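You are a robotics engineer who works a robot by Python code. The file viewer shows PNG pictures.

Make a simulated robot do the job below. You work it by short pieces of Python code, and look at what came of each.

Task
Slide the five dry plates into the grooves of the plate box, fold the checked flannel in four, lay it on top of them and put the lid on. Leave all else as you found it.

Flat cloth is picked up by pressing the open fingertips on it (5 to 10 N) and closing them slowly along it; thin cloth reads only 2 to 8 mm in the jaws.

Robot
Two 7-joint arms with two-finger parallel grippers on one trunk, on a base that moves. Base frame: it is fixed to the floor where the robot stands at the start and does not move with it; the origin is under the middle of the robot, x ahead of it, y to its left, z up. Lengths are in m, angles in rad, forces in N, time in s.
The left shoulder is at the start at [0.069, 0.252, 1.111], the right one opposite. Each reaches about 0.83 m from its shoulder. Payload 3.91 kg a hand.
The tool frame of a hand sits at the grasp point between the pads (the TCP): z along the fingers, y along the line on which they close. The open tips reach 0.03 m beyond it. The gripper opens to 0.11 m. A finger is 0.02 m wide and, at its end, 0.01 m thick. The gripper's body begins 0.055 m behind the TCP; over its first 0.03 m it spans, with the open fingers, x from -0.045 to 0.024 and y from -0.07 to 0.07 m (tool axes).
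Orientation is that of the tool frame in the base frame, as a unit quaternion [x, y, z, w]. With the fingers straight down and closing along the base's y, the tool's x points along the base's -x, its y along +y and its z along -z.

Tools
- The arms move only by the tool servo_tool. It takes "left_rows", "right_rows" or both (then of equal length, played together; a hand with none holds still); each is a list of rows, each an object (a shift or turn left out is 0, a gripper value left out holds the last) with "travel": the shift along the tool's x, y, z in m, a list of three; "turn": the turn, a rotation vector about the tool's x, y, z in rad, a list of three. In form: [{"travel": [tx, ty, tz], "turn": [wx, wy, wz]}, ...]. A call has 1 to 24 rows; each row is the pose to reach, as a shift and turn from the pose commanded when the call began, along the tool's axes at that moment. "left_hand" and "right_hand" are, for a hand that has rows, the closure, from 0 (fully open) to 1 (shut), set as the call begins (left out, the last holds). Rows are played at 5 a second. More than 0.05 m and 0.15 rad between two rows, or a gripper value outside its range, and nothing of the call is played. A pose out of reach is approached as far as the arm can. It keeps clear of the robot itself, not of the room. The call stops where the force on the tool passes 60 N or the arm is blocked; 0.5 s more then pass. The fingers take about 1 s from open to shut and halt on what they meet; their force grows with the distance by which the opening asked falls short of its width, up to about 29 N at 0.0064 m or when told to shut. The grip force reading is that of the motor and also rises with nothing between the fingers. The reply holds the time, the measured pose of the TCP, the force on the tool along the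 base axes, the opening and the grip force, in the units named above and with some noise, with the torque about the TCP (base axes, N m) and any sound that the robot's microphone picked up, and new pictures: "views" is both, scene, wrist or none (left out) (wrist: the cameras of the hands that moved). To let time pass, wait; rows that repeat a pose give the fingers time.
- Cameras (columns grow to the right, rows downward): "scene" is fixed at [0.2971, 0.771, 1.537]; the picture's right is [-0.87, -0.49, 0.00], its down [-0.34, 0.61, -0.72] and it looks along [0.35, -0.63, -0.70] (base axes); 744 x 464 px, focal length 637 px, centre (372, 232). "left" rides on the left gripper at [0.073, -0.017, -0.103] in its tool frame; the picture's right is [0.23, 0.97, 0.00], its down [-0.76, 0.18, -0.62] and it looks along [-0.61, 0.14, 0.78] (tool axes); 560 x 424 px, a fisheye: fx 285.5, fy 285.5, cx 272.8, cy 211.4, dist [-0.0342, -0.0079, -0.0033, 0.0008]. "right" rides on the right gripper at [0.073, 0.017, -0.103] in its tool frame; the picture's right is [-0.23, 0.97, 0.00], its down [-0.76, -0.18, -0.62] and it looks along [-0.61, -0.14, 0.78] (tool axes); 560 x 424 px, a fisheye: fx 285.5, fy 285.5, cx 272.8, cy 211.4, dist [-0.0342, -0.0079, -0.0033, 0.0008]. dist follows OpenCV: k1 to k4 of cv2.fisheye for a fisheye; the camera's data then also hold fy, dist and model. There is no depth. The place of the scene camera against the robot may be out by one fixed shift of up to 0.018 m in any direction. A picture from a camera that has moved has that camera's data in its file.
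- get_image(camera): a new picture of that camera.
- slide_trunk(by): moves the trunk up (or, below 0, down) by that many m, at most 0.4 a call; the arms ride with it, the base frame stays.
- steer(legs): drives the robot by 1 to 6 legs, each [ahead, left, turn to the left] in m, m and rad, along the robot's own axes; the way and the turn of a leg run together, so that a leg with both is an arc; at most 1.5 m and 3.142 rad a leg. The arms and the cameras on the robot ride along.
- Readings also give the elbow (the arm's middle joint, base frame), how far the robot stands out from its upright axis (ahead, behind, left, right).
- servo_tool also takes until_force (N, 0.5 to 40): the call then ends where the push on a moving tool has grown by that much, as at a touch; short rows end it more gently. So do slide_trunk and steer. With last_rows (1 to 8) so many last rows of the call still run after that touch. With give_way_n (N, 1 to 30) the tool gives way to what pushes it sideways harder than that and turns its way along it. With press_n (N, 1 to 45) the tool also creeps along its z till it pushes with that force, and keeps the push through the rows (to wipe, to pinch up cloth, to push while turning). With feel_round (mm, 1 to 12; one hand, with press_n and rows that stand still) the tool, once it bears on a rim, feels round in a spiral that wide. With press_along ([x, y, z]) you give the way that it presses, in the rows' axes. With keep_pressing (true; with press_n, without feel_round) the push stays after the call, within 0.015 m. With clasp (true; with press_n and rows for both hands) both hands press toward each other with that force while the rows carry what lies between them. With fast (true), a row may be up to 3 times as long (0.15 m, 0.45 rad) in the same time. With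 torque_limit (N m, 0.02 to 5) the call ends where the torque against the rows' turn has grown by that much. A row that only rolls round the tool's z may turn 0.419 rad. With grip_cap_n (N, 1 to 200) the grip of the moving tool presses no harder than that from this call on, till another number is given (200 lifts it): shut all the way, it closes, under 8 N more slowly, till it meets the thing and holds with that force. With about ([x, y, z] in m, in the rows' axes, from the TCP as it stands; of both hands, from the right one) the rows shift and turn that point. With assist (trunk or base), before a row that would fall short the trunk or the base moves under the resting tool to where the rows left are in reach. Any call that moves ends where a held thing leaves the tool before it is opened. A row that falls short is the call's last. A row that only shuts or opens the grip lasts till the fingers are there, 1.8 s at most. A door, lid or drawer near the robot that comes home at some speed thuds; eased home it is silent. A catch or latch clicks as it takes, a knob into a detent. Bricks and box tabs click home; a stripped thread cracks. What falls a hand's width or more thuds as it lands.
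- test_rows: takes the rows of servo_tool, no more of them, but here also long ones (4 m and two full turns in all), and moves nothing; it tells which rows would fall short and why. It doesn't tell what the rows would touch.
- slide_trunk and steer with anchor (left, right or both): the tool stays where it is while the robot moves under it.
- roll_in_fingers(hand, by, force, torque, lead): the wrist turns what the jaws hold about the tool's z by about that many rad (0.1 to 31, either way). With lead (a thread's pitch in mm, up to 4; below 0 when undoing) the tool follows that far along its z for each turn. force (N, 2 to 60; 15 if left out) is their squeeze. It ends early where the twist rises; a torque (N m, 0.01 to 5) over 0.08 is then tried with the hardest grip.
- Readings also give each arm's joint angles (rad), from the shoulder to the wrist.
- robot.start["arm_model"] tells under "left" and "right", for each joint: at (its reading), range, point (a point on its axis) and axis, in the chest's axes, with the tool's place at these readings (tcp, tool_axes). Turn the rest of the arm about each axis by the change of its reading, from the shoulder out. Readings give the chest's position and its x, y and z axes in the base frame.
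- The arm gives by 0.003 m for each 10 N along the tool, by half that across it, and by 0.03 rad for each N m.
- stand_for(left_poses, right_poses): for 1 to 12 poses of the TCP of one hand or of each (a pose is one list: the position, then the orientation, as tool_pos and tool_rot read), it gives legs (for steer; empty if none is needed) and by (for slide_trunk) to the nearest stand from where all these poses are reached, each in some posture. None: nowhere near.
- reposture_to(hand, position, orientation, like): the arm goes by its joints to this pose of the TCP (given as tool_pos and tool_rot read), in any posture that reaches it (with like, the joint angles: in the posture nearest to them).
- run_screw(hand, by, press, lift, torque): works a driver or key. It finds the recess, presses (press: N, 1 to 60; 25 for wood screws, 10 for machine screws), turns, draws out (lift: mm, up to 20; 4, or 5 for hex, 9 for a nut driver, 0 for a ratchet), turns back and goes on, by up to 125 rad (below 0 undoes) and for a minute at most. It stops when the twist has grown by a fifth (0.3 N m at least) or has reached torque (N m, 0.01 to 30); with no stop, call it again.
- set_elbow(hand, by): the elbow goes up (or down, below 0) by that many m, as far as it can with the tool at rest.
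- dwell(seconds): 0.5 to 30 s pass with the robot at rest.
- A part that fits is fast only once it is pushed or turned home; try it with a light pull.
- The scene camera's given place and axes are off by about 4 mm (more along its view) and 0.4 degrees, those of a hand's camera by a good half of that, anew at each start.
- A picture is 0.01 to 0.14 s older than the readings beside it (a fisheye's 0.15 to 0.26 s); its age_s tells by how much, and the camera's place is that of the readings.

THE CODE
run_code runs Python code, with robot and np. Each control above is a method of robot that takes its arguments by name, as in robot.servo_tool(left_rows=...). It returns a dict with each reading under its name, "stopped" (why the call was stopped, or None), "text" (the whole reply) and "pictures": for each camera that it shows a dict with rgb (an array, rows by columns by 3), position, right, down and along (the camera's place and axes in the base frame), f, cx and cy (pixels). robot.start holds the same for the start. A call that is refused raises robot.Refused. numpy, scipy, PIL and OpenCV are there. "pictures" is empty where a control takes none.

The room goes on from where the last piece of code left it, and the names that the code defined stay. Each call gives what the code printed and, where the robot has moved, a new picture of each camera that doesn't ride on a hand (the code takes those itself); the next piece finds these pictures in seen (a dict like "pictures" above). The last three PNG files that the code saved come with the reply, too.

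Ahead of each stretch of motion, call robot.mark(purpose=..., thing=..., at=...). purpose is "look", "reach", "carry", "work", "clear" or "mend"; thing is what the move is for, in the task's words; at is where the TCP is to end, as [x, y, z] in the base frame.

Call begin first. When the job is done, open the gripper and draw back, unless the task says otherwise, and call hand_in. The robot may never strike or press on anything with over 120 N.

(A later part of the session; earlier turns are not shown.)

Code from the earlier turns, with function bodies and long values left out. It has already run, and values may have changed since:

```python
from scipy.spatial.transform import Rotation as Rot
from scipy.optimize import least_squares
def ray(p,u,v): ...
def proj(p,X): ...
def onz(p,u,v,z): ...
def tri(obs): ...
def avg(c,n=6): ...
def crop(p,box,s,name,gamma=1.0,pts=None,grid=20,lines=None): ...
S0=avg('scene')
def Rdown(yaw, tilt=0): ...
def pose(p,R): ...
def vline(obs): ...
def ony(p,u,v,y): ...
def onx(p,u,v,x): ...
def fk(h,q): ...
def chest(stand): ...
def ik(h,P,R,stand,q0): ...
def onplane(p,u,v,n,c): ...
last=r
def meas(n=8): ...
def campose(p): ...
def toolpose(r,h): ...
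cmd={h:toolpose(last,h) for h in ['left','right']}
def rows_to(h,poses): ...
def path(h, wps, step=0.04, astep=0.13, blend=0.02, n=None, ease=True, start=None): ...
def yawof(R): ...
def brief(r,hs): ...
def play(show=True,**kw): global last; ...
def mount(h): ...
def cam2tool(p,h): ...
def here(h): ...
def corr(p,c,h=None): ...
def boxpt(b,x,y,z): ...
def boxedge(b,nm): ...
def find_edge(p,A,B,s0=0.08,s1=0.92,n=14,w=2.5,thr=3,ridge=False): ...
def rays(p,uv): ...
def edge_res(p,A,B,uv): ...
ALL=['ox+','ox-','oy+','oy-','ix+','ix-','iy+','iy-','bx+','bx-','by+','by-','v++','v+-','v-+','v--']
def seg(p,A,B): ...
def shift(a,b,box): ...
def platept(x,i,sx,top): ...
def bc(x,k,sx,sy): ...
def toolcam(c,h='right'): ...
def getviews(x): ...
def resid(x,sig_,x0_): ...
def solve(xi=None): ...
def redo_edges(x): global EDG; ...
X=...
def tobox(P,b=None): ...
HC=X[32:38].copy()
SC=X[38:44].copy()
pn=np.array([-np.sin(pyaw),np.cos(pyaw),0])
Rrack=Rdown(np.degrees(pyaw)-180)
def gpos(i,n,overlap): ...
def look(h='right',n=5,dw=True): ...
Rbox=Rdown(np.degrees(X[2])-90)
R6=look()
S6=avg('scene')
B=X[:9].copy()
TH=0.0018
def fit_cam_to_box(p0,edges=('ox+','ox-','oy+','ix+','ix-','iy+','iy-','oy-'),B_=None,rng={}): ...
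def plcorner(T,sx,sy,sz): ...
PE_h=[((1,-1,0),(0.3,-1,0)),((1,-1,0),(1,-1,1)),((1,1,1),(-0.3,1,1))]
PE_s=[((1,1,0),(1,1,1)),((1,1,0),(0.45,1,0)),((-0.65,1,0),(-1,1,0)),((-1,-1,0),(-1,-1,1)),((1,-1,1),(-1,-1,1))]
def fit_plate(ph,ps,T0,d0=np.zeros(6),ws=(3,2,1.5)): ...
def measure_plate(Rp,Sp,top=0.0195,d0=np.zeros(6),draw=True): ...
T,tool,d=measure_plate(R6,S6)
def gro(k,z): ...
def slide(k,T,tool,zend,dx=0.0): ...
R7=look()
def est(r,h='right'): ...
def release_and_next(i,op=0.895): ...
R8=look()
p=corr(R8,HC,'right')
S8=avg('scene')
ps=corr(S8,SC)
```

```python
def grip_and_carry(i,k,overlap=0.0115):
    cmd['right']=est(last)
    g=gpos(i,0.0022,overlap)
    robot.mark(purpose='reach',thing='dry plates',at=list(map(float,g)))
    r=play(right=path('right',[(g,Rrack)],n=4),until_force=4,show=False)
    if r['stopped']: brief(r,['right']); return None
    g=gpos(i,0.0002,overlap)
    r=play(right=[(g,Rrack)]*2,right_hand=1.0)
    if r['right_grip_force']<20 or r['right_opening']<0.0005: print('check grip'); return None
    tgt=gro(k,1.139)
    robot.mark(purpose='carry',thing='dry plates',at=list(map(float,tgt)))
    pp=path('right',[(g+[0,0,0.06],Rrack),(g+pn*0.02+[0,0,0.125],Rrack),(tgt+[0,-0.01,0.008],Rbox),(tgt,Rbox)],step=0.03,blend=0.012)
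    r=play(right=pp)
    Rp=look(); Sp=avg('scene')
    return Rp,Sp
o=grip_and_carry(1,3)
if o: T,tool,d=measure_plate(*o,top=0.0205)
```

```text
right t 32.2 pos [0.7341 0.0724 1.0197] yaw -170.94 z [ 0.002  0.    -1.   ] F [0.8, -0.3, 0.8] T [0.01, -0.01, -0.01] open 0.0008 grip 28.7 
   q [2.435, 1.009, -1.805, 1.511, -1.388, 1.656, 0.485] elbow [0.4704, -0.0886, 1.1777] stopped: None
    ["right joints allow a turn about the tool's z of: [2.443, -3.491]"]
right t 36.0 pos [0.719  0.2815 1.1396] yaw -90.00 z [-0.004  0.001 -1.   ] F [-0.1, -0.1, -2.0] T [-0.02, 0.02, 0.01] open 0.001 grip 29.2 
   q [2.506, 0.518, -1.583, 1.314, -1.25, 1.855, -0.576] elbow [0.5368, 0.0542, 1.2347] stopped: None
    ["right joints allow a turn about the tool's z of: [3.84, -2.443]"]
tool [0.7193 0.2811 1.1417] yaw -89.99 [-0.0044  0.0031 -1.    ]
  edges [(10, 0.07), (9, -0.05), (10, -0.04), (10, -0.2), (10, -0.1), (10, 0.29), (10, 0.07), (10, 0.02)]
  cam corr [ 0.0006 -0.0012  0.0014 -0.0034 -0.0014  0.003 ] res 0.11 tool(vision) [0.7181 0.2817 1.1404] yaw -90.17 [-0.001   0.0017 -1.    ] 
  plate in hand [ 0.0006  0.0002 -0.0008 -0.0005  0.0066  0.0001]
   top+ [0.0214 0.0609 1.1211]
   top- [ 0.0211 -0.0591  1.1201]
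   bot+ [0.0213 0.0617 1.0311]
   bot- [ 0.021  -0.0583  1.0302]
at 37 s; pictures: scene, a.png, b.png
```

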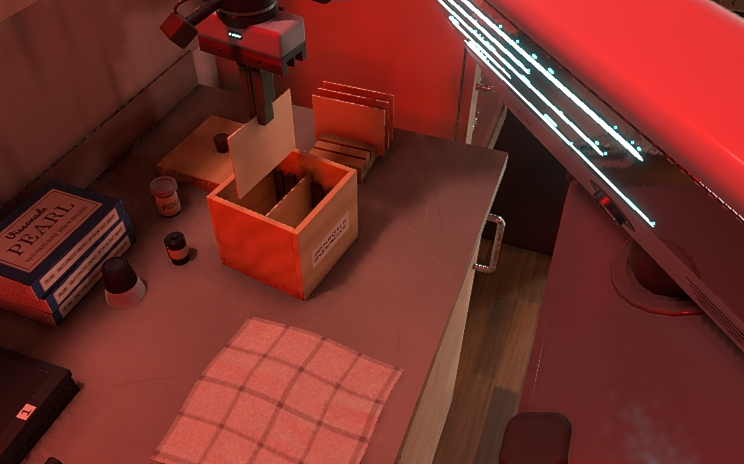

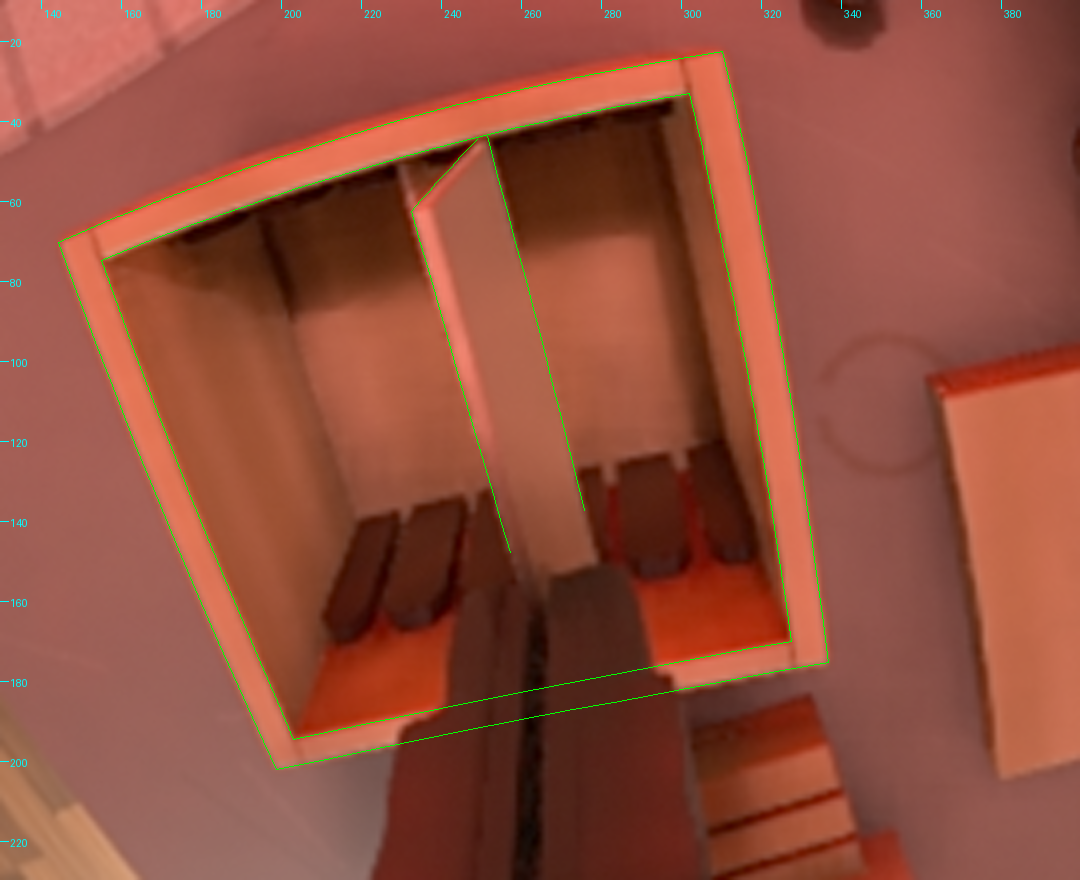

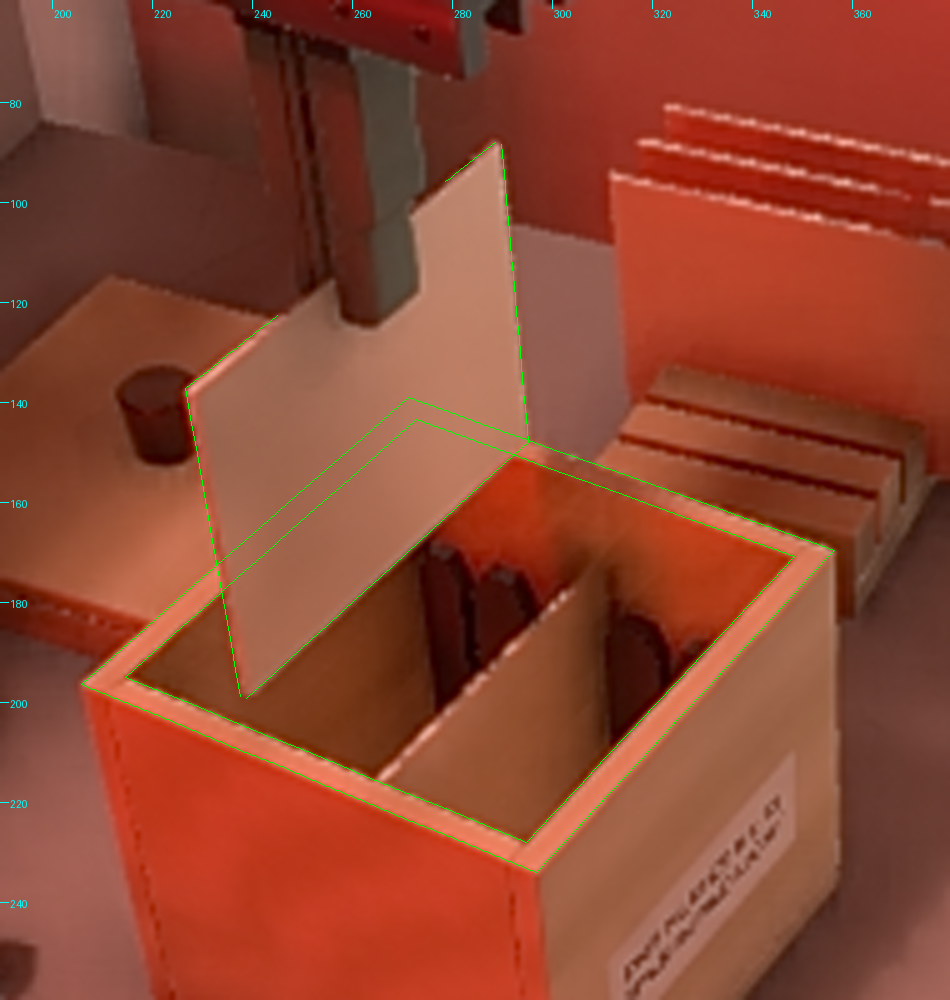

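```python
def slide(k,T,tool,zend=0.9035,dx=0.0,lean=0.0):
    cmd['right']=tool
    Rrel=T[1].inv()*tool[1]; prel=T[1].inv().apply(tool[0]-T[0])
    def tp(zb):
        f=np.clip((0.97-zb)/0.05,0,1); Rp=Rot.from_rotvec([0,-lean*f,0])*Rbox   # lean>0: top toward +x
        top=gro(k,zb)+np.array([dx*f,0,0])+Rp.apply([0,0,-0.09]); return (top+Rp.apply(prel),Rp*Rrel)
    z0=T[0][2]-0.09
    zs=[z0-0.001,z0-0.003]+list(np.linspace(z0-0.003,1.017,4)[1:])+list(np.linspace(1.017,zend+0.012,11)[1:])+[zend+x for x in (0.009,0.007,0.005,0.003,0.0015,0)]
    poses=[tp(z) for z in zs]
    robot.mark(purpose='work',thing='dry plates',at=list(map(float,poses[-2][0])))
    r=play(right=poses,until_force=3)
    t,R=est(r); zb=t[2]-Rbox.apply(prel)[2]-0.09; print('plate bottom about',zb)
    if r['stopped']: cmd['right']=tp(zb)
    return zb
zb=slide(3,T,tool)
if zb<0.909:
    r=release_and_next(2)
    S9=avg('scene'); ps=corr(S9,SC); crop(ps,(190,60,420,310),4,'b.png',0.6,lines=[seg(ps,*boxedge(B,e)) for e in ALL[:4]])
```

```text
right t 43.2 pos [0.7172 0.2807 1.0158] yaw -90.16 z [-0.    -0.003 -1.   ] F [-0.4, -0.1, -0.2] T [0.01, -0.02, 0.0] open 0.001 grip 29.2 
   q [2.342, 0.607, -1.667, 1.522, -1.361, 1.639, -0.501] elbow [0.544, 0.0243, 1.1798] stopped: stopped in row 21 (right hand): the force on the tool changed by as much as was asked; the commanded pose now lies on the row's line, as far along as the tool got
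    ["right joints allow a turn about the tool's z of: [3.491, -2.443]", "stopped in row 21 (right hand): the force on the tool changed by as much as was asked; the commanded pose now lies on the row's line, as far along as the tool got"]
plate bottom about 0.9069917122843426
open 0.0121 [0.2, 0.3, 0.2]
14
right t 47.1 pos [0.7386 0.0532 1.0418] yaw -170.60 z [-0.004 -0.    -1.   ] F [-0.6, -0.3, -0.7] T [0.04, -0.01, 0.01] open 0.0121 grip 0.0 
   q [2.447, 1.012, -1.752, 1.438, -1.393, 1.731, 0.415] elbow [0.471, -0.0888, 1.1787] stopped: None
    ["right joints allow a turn about the tool's z of: [2.618, -3.316]"]
at 47 s; pictures: scene, b.png
```

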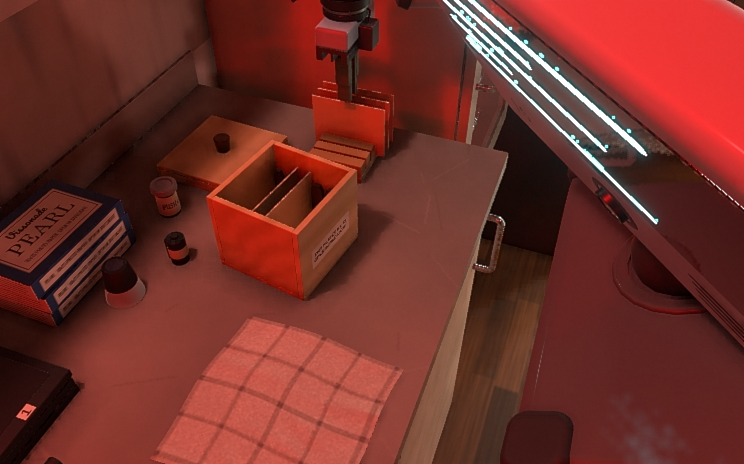

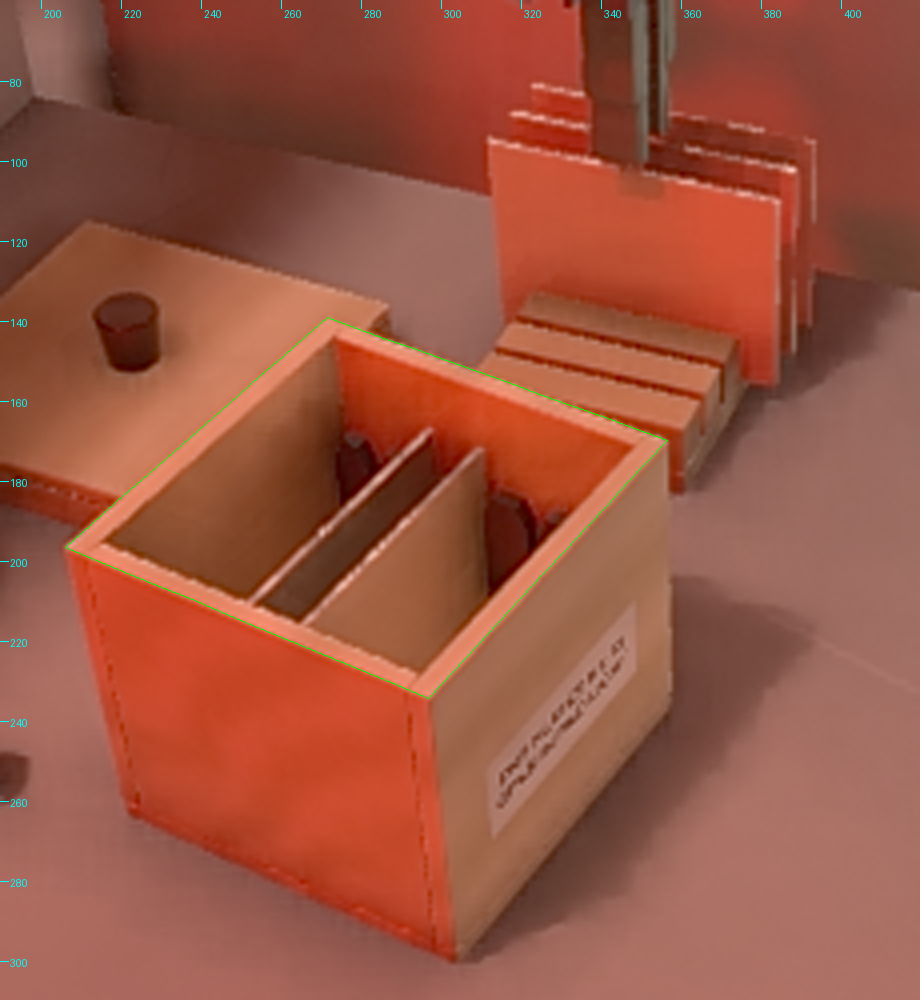

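```python
o=grip_and_carry(2,4,overlap=0.0095)
if o: T,tool,d=measure_plate(*o,top=0.0215)
```

```text
right t 48.9 pos [0.7374 0.0522 1.0221] yaw -171.05 z [ 0.002  0.    -1.   ] F [-0.1, -1.1, 0.0] T [-0.01, -0.03, 0.01] open 0.001 grip 29.6 
   q [2.412, 1.031, -1.758, 1.468, -1.41, 1.691, 0.431] elbow [0.4673, -0.0915, 1.169] stopped: None
    ["right joints allow a turn about the tool's z of: [2.618, -3.316]"]
right t 52.8 pos [0.7432 0.281  1.1379] yaw -90.16 z [ 0.006 -0.006 -1.   ] F [0.4, 0.9, -0.5] T [0.0, -0.02, -0.01] open 0.001 grip 28.8 
   q [2.525, 0.473, -1.649, 1.201, -1.246, 1.827, -0.656] elbow [0.5405, 0.0684, 1.2417] stopped: None
    ["right joints allow a turn about the tool's z of: [3.84, -2.269]"]
tool [0.7415 0.2823 1.139 ] yaw -90.17 [ 0.0045 -0.0019 -1.    ]
  edges [(7, -0.03), (10, -0.06), (9, 0.02), (8, -0.19), (10, -0.05), (10, 0.25), (10, 0.03), (10, -0.14)]
  cam corr [-0.0001 -0.0006  0.0008 -0.0011 -0.0009  0.0014] res 0.09 tool(vision) [0.7409 0.2821 1.1382] yaw -90.25 [ 0.0056 -0.0028 -1.    ] 
  plate in hand [-0.0008  0.0002  0.0001  0.0012  0.0069  0.0016]
   top+ [0.0445 0.0599 1.1169]
   top- [ 0.0439 -0.0601  1.1164]
   bot+ [0.0449 0.0603 1.0269]
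   bot- [ 0.0443 -0.0597  1.0264]
at 53 s; pictures: scene, a.png, b.png
```

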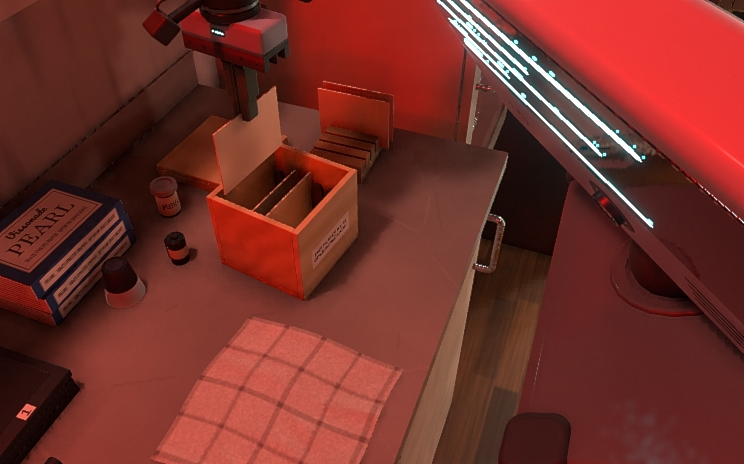

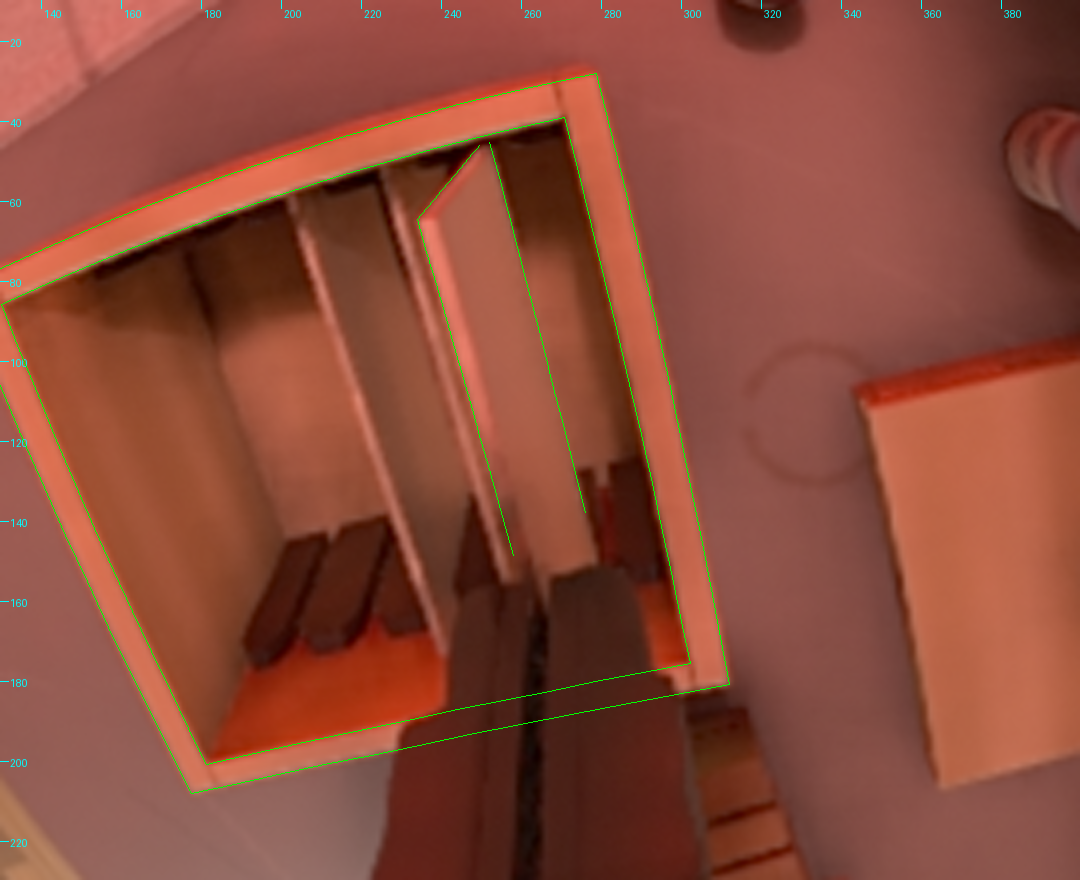

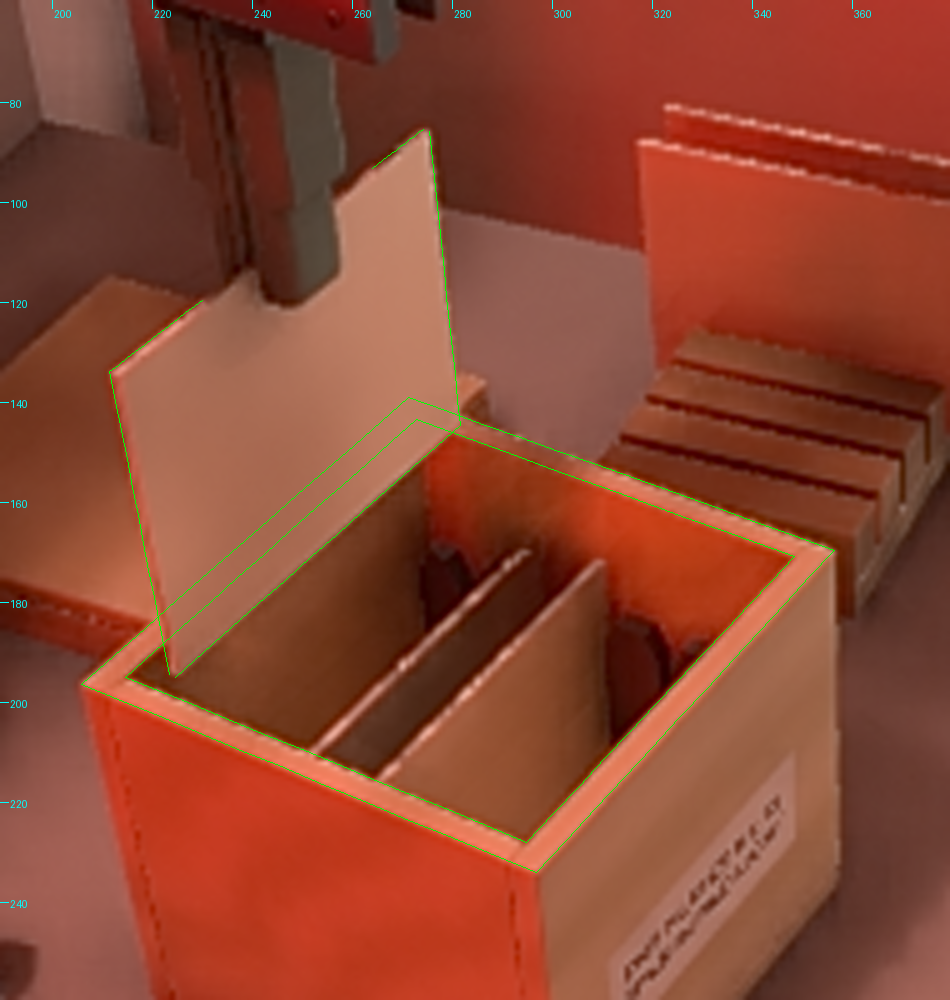

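```python
zb=slide(4,T,tool,dx=-0.0005,lean=-0.013)
R9=look(); c,e=fit_cam_to_box(R9,edges=('ox+','ox-','oy+','ix+','ix-','iy+'),rng={k:(0.45,0.95) for k in('ox+','ox-','ix+','ix-')}); p=corr(R9,HC+c,'right'); print(c,e)
crop(p,(100,20,400,290),4,'a.png',0.6,lines=[seg(p,*boxedge(B,e)) for e in ALL[:8]])
```

```text
right t 59.6 pos [0.7417 0.2809 1.0223] yaw -89.68 z [-0.014 -0.006 -1.   ] F [0.1, -0.3, -0.1] T [-0.04, -0.01, 0.0] open 0.001 grip 29.0 
   q [2.361, 0.552, -1.707, 1.382, -1.326, 1.639, -0.597] elbow [0.549, 0.0449, 1.1853] stopped: stopped in row 19 (right hand): the force on the tool changed by as much as was asked; the commanded pose now lies on the row's line, as far along as the tool got
    ["right joints allow a turn about the tool's z of: [3.665, -2.443]", "stopped in row 19 (right hand): the force on the tool changed by as much as was asked; the commanded pose now lies on the row's line, as far along as the tool got"]
plate bottom about 0.9113806365353873
tool [0.7416 0.2809 1.0256] yaw -89.77 [-0.0137 -0.002  -0.9999]
[ 0.0011 -0.0016 -0.0003 -0.0123  0.0006  0.0024] 0.1842908946546257
at 60 s; pictures: scene, a.png
```

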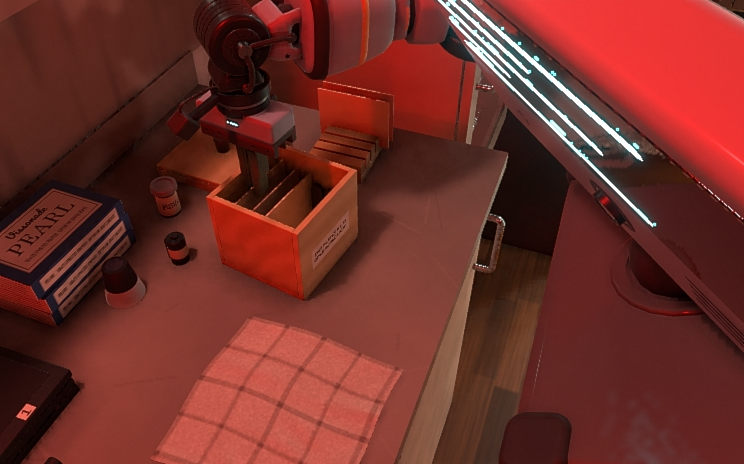

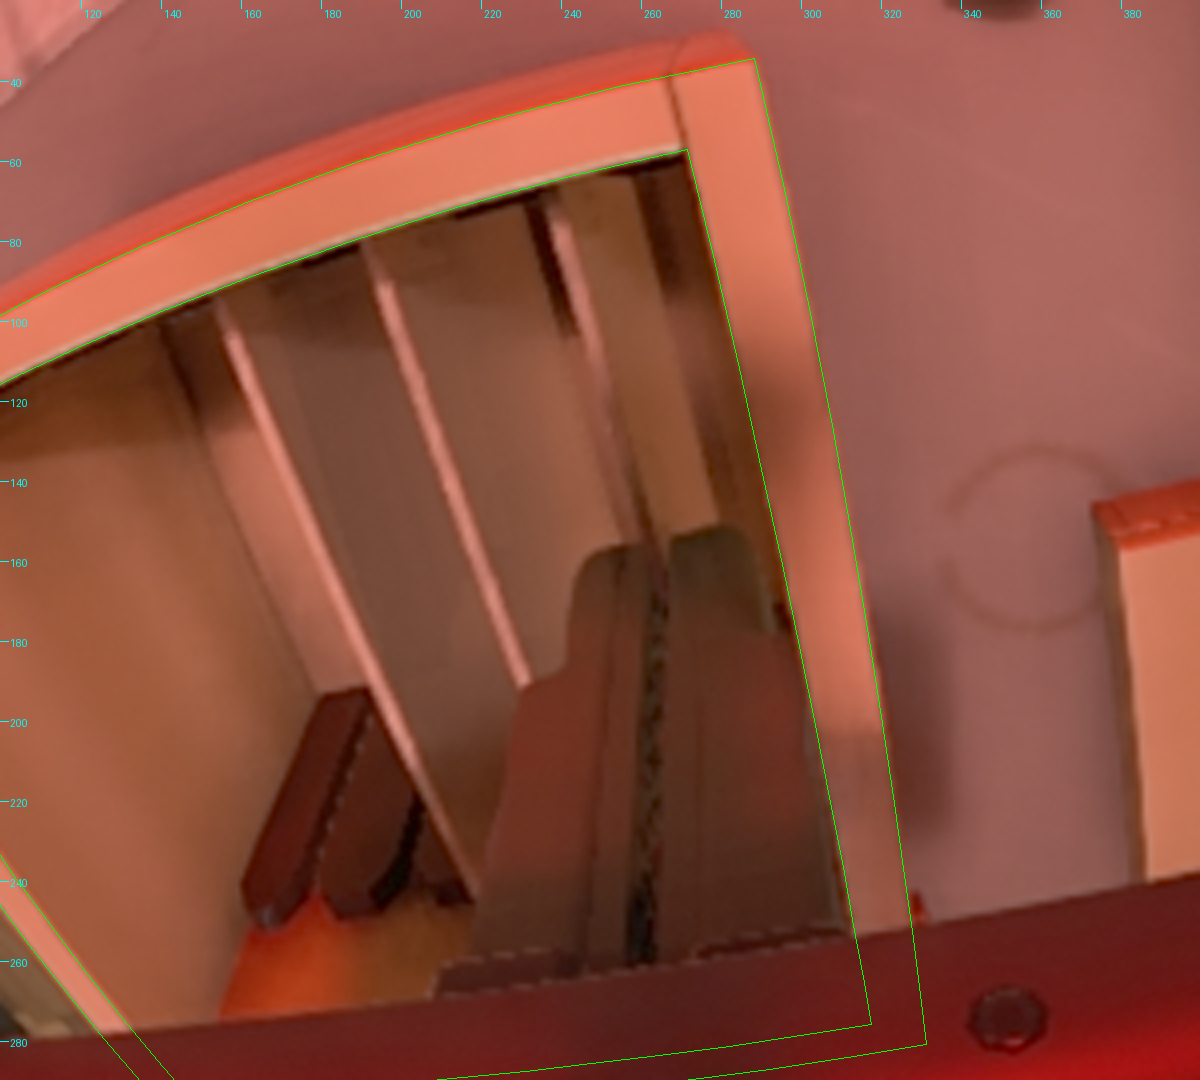

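```python
def mk_tp(k,T,tool,dx,lean):
    Rrel=T[1].inv()*tool[1]; prel=T[1].inv().apply(tool[0]-T[0])
    def tp(zb,f=None):
        f=np.clip((0.97-zb)/0.05,0,1) if f is None else f
        Rp=Rot.from_rotvec([0,lean*f,0])*Rbox   # lean>0: top toward +x
        top=gro(k,zb)+np.array([dx*f,0,0])+Rp.apply([0,0,-0.09]); return (top+Rp.apply(prel),Rp*Rrel)
    return tp,prel
tp,prel=mk_tp(4,T,tool,-0.0005,-0.013); print(tp(0.91)[0],tp(0.91)[1].apply([0,0,1]),cmd['right'][0])
poses=[tp(z) for z in (0.9118,0.9115,0.910,0.9085,0.907,0.9055,0.904)]
robot.mark(purpose='mend',thing='dry plates',at=list(map(float,poses[-2][0])))
r=play(right=poses,until_force=3); t,R=est(r); zb=t[2]-Rbox.apply(prel)[2]-0.09; print(zb)
if r['stopped']: cmd['right']=tp(zb)
def slide(k,T,tool,zend=0.9035,dx=0.0,lean=0.0):
    cmd['right']=tool; tp,prel=mk_tp(k,T,tool,dx,lean)
    z0=T[0][2]-0.09
    zs=[z0-0.001,z0-0.003]+list(np.linspace(z0-0.003,1.017,4)[1:])+list(np.linspace(1.017,zend+0.012,11)[1:])+[zend+x for x in (0.009,0.007,0.005,0.003,0.0015,0)]
    poses=[tp(z) for z in zs]
    robot.mark(purpose='work',thing='dry plates',at=list(map(float,poses[-2][0])))
    r=play(right=poses,until_force=3)
    t,R=est(r); zb=t[2]-Rbox.apply(prel)[2]-0.09; print('plate bottom about',zb)
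    if r['stopped']: cmd['right']=tp(zb)
    return zb
```

```text
[0.7391 0.2823 1.0215] [ 0.0142 -0.0069 -0.9999] [0.742  0.2823 1.0229]
right t 62.3 pos [0.7397 0.2806 1.0176] yaw -89.68 z [ 0.007 -0.001 -1.   ] F [0.5, 0.5, 0.8] T [0.03, -0.02, -0.03] open 0.001 grip 28.8 
   q [2.358, 0.567, -1.709, 1.422, -1.347, 1.616, -0.572] elbow [0.5469, 0.0389, 1.1843] stopped: stopped in row 7 (right hand): the force on the tool changed by as much as was asked; the commanded pose now lies on the row's line, as far along as the tool got
    ["right joints allow a turn about the tool's z of: [3.665, -2.443]", "stopped in row 7 (right hand): the force on the tool changed by as much as was asked; the commanded pose now lies on the row's line, as far along as the tool got"]
0.9064610399012497
at 62 s; pictures: scene
```

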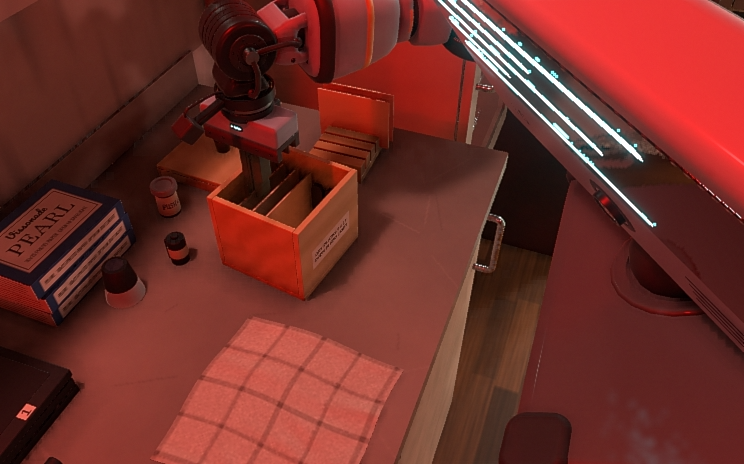

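```python
def release_and_next(i,op=0.895,dx=0.0):
    c=cmd['right']; robot.mark(purpose='clear',thing='dry plates',at=list(map(float,c[0]+[0,0,0.045])))
    c=(c[0]+[dx,0,0],c[1])
    play(right=[c],right_hand=op,show=False); print('open',last['right_opening'],last['right_force'],last['right_grip_force'])
    g=gpos(i,0.0025,0.012); up=c[0].copy(); up[2]=1.066
    robot.mark(purpose='reach',thing='dry plates',at=list(map(float,g)))
    pp=path('right',[(up,c[1]),(np.r_[g[:2],1.066],Rrack),(np.r_[g[:2],1.045],Rrack)],step=0.035,blend=0.012); print(len(pp))
    return play(right=pp)
def grip_and_carry(i,k,overlap=0.0115):
    cmd['right']=est(last)
    g=gpos(i,0.0022,overlap)
    robot.mark(purpose='reach',thing='dry plates',at=list(map(float,g)))
    r=play(right=path('right',[(g,Rrack)],n=5),until_force=4,show=False,right_hand=0.895)
    if r['stopped']: brief(r,['right']); return None
    g=gpos(i,0.0002,overlap)
    r=play(right=[(g,Rrack)]*2,right_hand=1.0)
    if r['right_grip_force']<20 or r['right_opening']<0.0005: print('check grip'); return None
    tgt=gro(k,1.14)
    robot.mark(purpose='carry',thing='dry plates',at=list(map(float,tgt)))
    pp=path('right',[(g+[0,0,0.06],Rrack),(g+pn*0.02+[0,0,0.125],Rrack),(tgt+[0,-0.01,0.008],Rbox),(tgt,Rbox)],step=0.03,blend=0.012)
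    r=play(right=pp)
    Rp=look(); Sp=avg('scene')
    return Rp,Sp
def fit_box_scene(Sp,edges=('ox+','ox-','oy+','oy-','ix+','ix-','iy-','by+','bx-','v++','v-+')):
    ps=corr(Sp,SC); d=np.zeros(3)
    for w in (2.5,1.5):
        mk=lambda d: B+np.r_[d,np.zeros(6)]
        E=[(e,find_edge(ps,*boxedge(mk(d),e),w=w,n=10)) for e in edges]
        d=least_squares(lambda d: np.concatenate([edge_res(ps,*boxedge(mk(d),e),uv)/0.3 for e,uv in E if len(uv)]),d,loss='cauchy',x_scale=[.001,.001,.01]).x
    return d
r=release_and_next(3,op=0.948,dx=-0.0007)
S9=avg('scene'); print('box moved',fit_box_scene(S9),fit_box_scene(S0)); ps=corr(S9,SC); crop(ps,(190,60,420,310),4,'b.png',0.6,lines=[seg(ps,*boxedge(B,e)) for e in ALL[:4]])
```

```text
open 0.0062 [0.7, 0.0, 0.2] 0.6
14
right t 66.2 pos [0.7415 0.0297 1.0466] yaw -170.94 z [-0.006  0.004 -1.   ] F [0.0, -0.6, 0.0] T [0.04, 0.01, 0.0] open 0.0061 grip 0.1 
   q [2.513, 1.023, -1.824, 1.386, -1.37, 1.735, 0.347] elbow [0.4628, -0.0906, 1.1835] stopped: None
    ["right joints allow a turn about the tool's z of: [2.618, -3.316]"]
box moved [0.0008 0.0001 0.0024] [ 0.0001  0.     -0.0001]
at 66 s; pictures: scene, b.png
```

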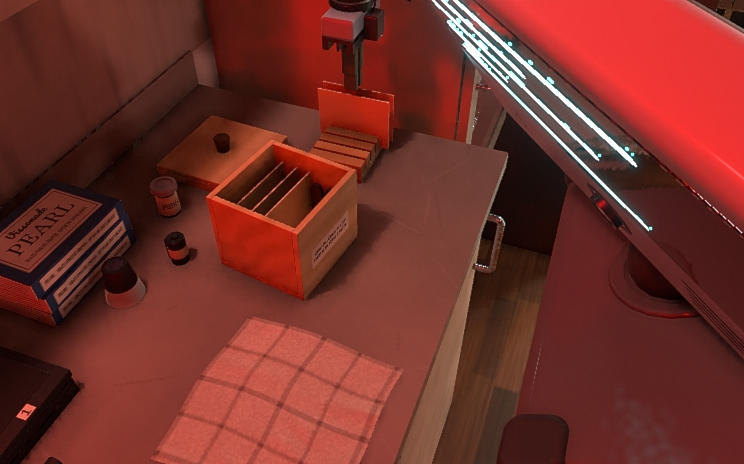

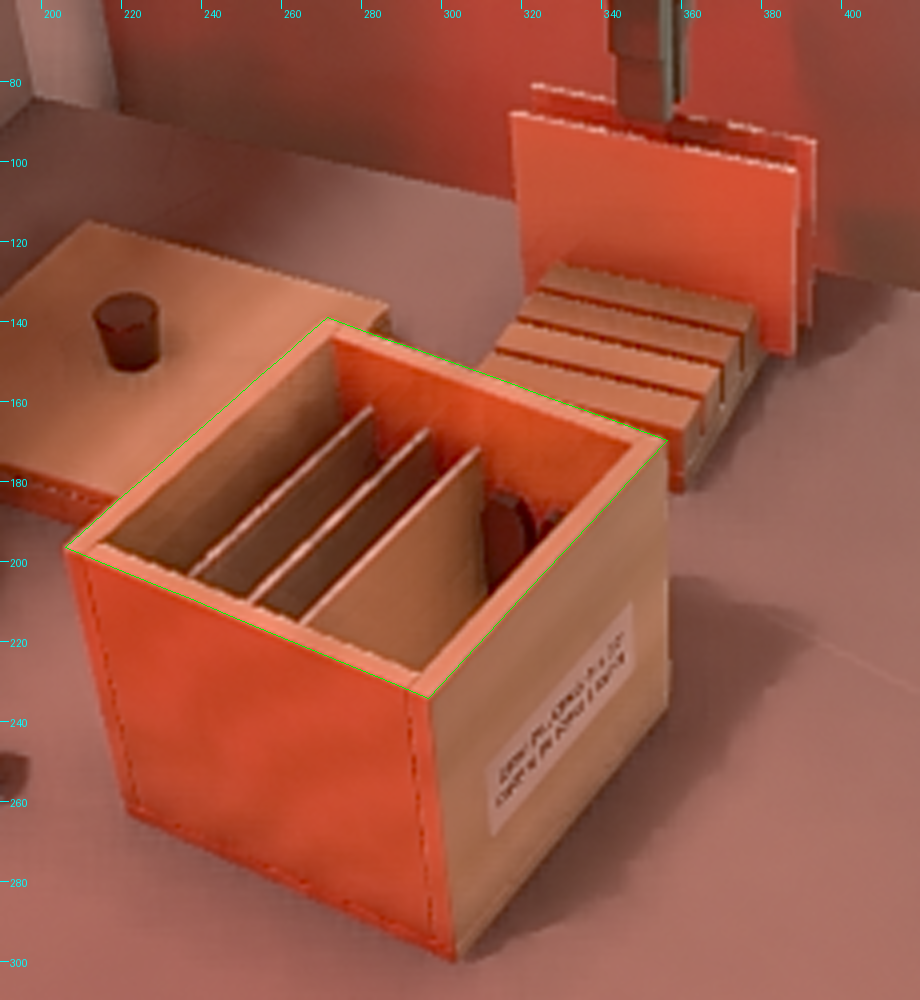

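```python
B[:3]+=fit_box_scene(S9)-fit_box_scene(S0); Rbox=Rdown(np.degrees(B[2])-90); print(B)
o=grip_and_carry(3,0,overlap=0.0095)
if o: T,tool,d=measure_plate(*o,top=0.0215)
```

```text
[0.6977 0.2814 0.0019 0.0675 0.0689 0.0077 0.0074 1.0211 0.9008]
right t 68.1 pos [0.7427 0.0318 1.0208] yaw -170.94 z [ 0.004 -0.004 -1.   ] F [1.2, -2.0, 1.3] T [-0.06, 0.01, 0.02] open 0.001 grip 29.3 
   q [2.47, 1.045, -1.827, 1.431, -1.398, 1.676, 0.368] elbow [0.4609, -0.0936, 1.1702] stopped: None
    ["right joints allow a turn about the tool's z of: [2.618, -3.316]"]
right t 71.8 pos [0.6538 0.2824 1.1365] yaw -89.92 z [ 0.004 -0.001 -1.   ] F [0.4, 0.1, -1.2] T [0.01, -0.01, -0.03] open 0.0012 grip 29.0 
   q [2.555, 0.623, -1.574, 1.618, -1.169, 1.817, -0.374] elbow [0.519, 0.0185, 1.2402] stopped: None
    ["right joints allow a turn about the tool's z of: [3.491, -2.618]"]
tool [0.6544 0.2833 1.1395] yaw -89.90 [ 0.0071 -0.0008 -1.    ]
  edges [(10, -0.06), (9, -0.0), (8, 0.11), (10, -0.25), (7, -0.13), (10, 0.27), (10, 0.1), (10, -0.23)]
  cam corr [ 0.0007 -0.0004  0.0015 -0.0003 -0.0002  0.0047] res 0.11 tool(vision) [0.6536 0.284  1.1381] yaw -90.17 [ 0.0074 -0.001  -1.    ] 
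  plate in hand [-0.0016  0.     -0.0007 -0.001   0.0082  0.003 ]
   top+ [-0.0435  0.0611  1.1177]
   top- [-0.0444 -0.0589  1.1169]
   bot+ [-0.0427  0.0617  1.0277]
   bot- [-0.0436 -0.0583  1.0269]
at 72 s; pictures: scene, a.png, b.png
```

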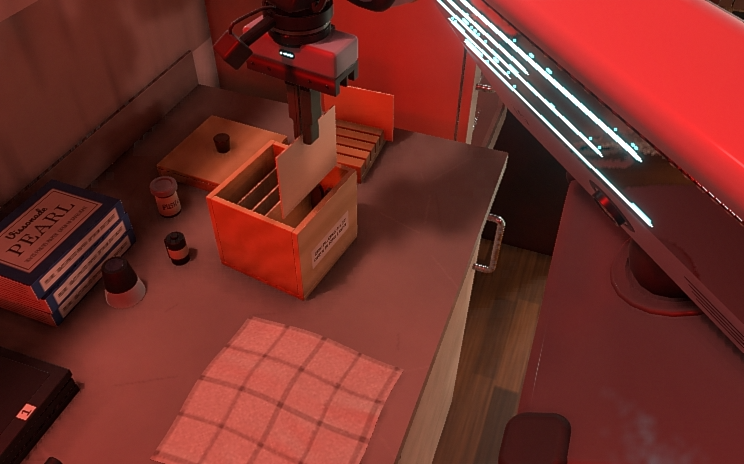

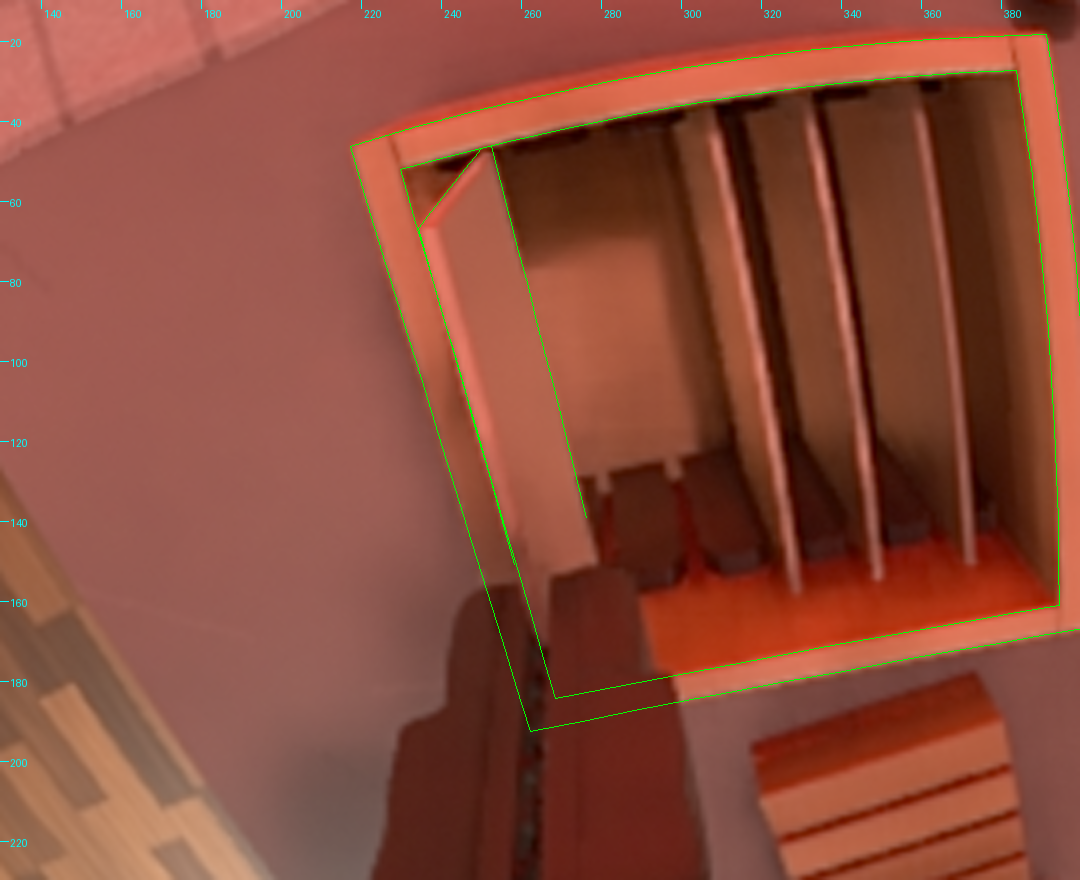

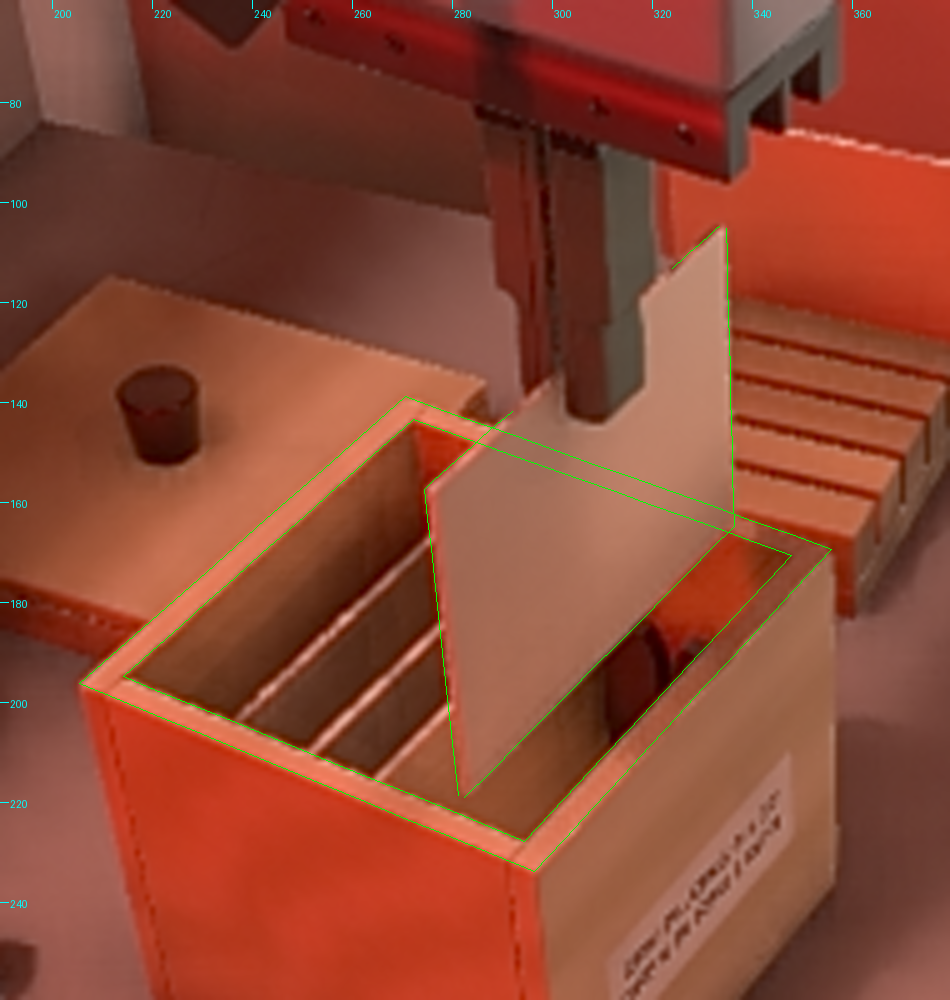

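```python
zb=slide(0,T,tool,dx=0.0007,lean=0.018)
if zb<0.909:
    r=release_and_next(4,op=0.948,dx=0.001)
    S10=avg('scene'); print('box moved',fit_box_scene(S10)); ps=corr(S10,SC); crop(ps,(190,60,420,310),4,'b.png',0.6,lines=[seg(ps,*boxedge(B,e)) for e in ALL[:4]])
```

```text
right t 79.0 pos [0.6552 0.2829 1.0164] yaw -89.52 z [-0.018 -0.007 -1.   ] F [0.4, 0.6, 0.2] T [0.06, 0.01, -0.04] open 0.0012 grip 28.7 
   q [2.375, 0.684, -1.663, 1.777, -1.312, 1.63, -0.333] elbow [0.5324, 0.0035, 1.1844] stopped: stopped in row 20 (right hand): the force on the tool changed by as much as was asked; the commanded pose now lies on the row's line, as far along as the tool got
    ["right joints allow a turn about the tool's z of: [3.665, -2.618]", "stopped in row 20 (right hand): the force on the tool changed by as much as was asked; the commanded pose now lies on the row's line, as far along as the tool got"]
plate bottom about 0.9061795797161335
open 0.0063 [-0.7, 0.6, -1.0] 0.2
14
right t 82.9 pos [0.7448 0.0096 1.0428] yaw -170.48 z [-0.008 -0.001 -1.   ] F [0.6, 0.5, 0.4] T [-0.01, -0.03, 0.03] open 0.0062 grip 0.0 
   q [2.445, 1.045, -1.745, 1.346, -1.422, 1.758, 0.29] elbow [0.4647, -0.0942, 1.1744] stopped: None
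    ["right joints allow a turn about the tool's z of: [2.618, -3.316]"]
box moved [-0.0027  0.0001  0.002 ]
at 83 s; pictures: scene, b.png
```

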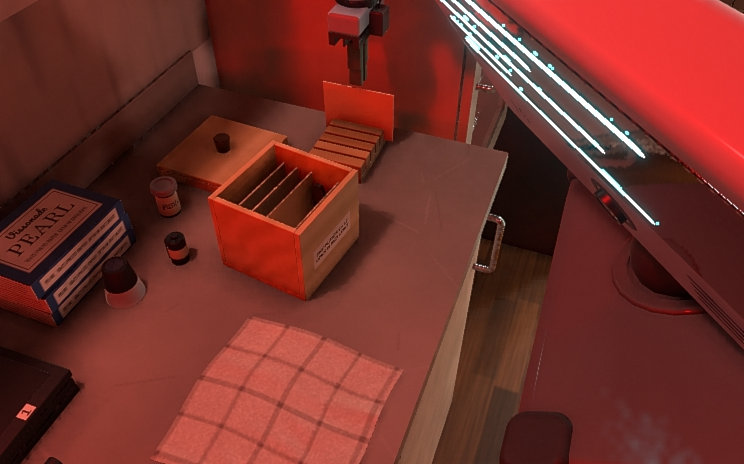

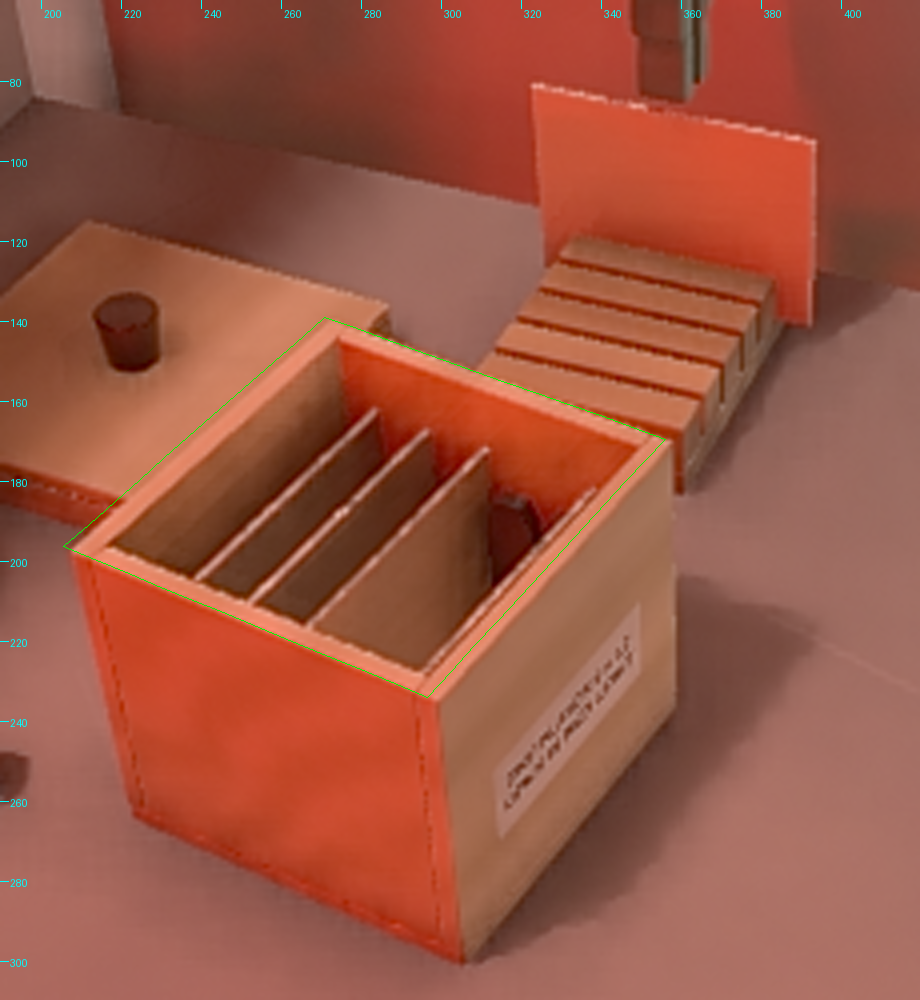

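```python
B[:3]+=fit_box_scene(S10); B[:3]+=fit_box_scene(S10)-np.array([0.0001,0,0]); Rbox=Rdown(np.degrees(B[2])-90); print(B)
o=grip_and_carry(4,1,overlap=0.0115)
if o: T,tool,d=measure_plate(*o,top=0.0195)
```

```text
[0.6949 0.2815 0.0038 0.0675 0.0689 0.0077 0.0074 1.0211 0.9008]
right t 85.2 pos [0.7456 0.0076 1.0193] yaw -171.05 z [ 0.006 -0.004 -1.   ] F [0.5, 0.1, -0.1] T [0.0, 0.03, 0.01] open 0.0009 grip 29.4 
   q [2.403, 1.066, -1.749, 1.379, -1.443, 1.705, 0.307] elbow [0.4585, -0.0984, 1.166] stopped: None
    ["right joints allow a turn about the tool's z of: [2.618, -3.316]"]
right t 88.9 pos [0.673  0.282  1.1397] yaw -89.84 z [-0.     0.003 -1.   ] F [-0.1, 0.6, 0.0] T [-0.01, 0.02, 0.02] open 0.0009 grip 29.0 
   q [2.527, 0.595, -1.546, 1.527, -1.201, 1.852, -0.428] elbow [0.5281, 0.0266, 1.2356] stopped: None
    ["right joints allow a turn about the tool's z of: [3.665, -2.618]"]
tool [0.6727 0.2816 1.1426] yaw -89.97 [-0.0005  0.0011 -1.    ]
  edges [(10, 0.07), (10, 0.09), (10, -0.02), (9, 0.22), (10, 0.06), (10, -0.21), (10, 0.01), (10, 0.53)]
  cam corr [ 0.0015 -0.0001  0.001  -0.0017 -0.001   0.0027] res 0.12 tool(vision) [0.6725 0.283  1.1416] yaw -90.13 [ 0.0012  0.0001 -1.    ] 
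  plate in hand [-0.0024 -0.      0.0028 -0.0007 -0.0037 -0.0044]
   top+ [-0.0222  0.0593  1.1192]
   top- [-0.0224 -0.0607  1.1196]
   bot+ [-0.0221  0.0589  1.0292]
   bot- [-0.0223 -0.0611  1.0296]
at 89 s; pictures: scene, a.png, b.png
```

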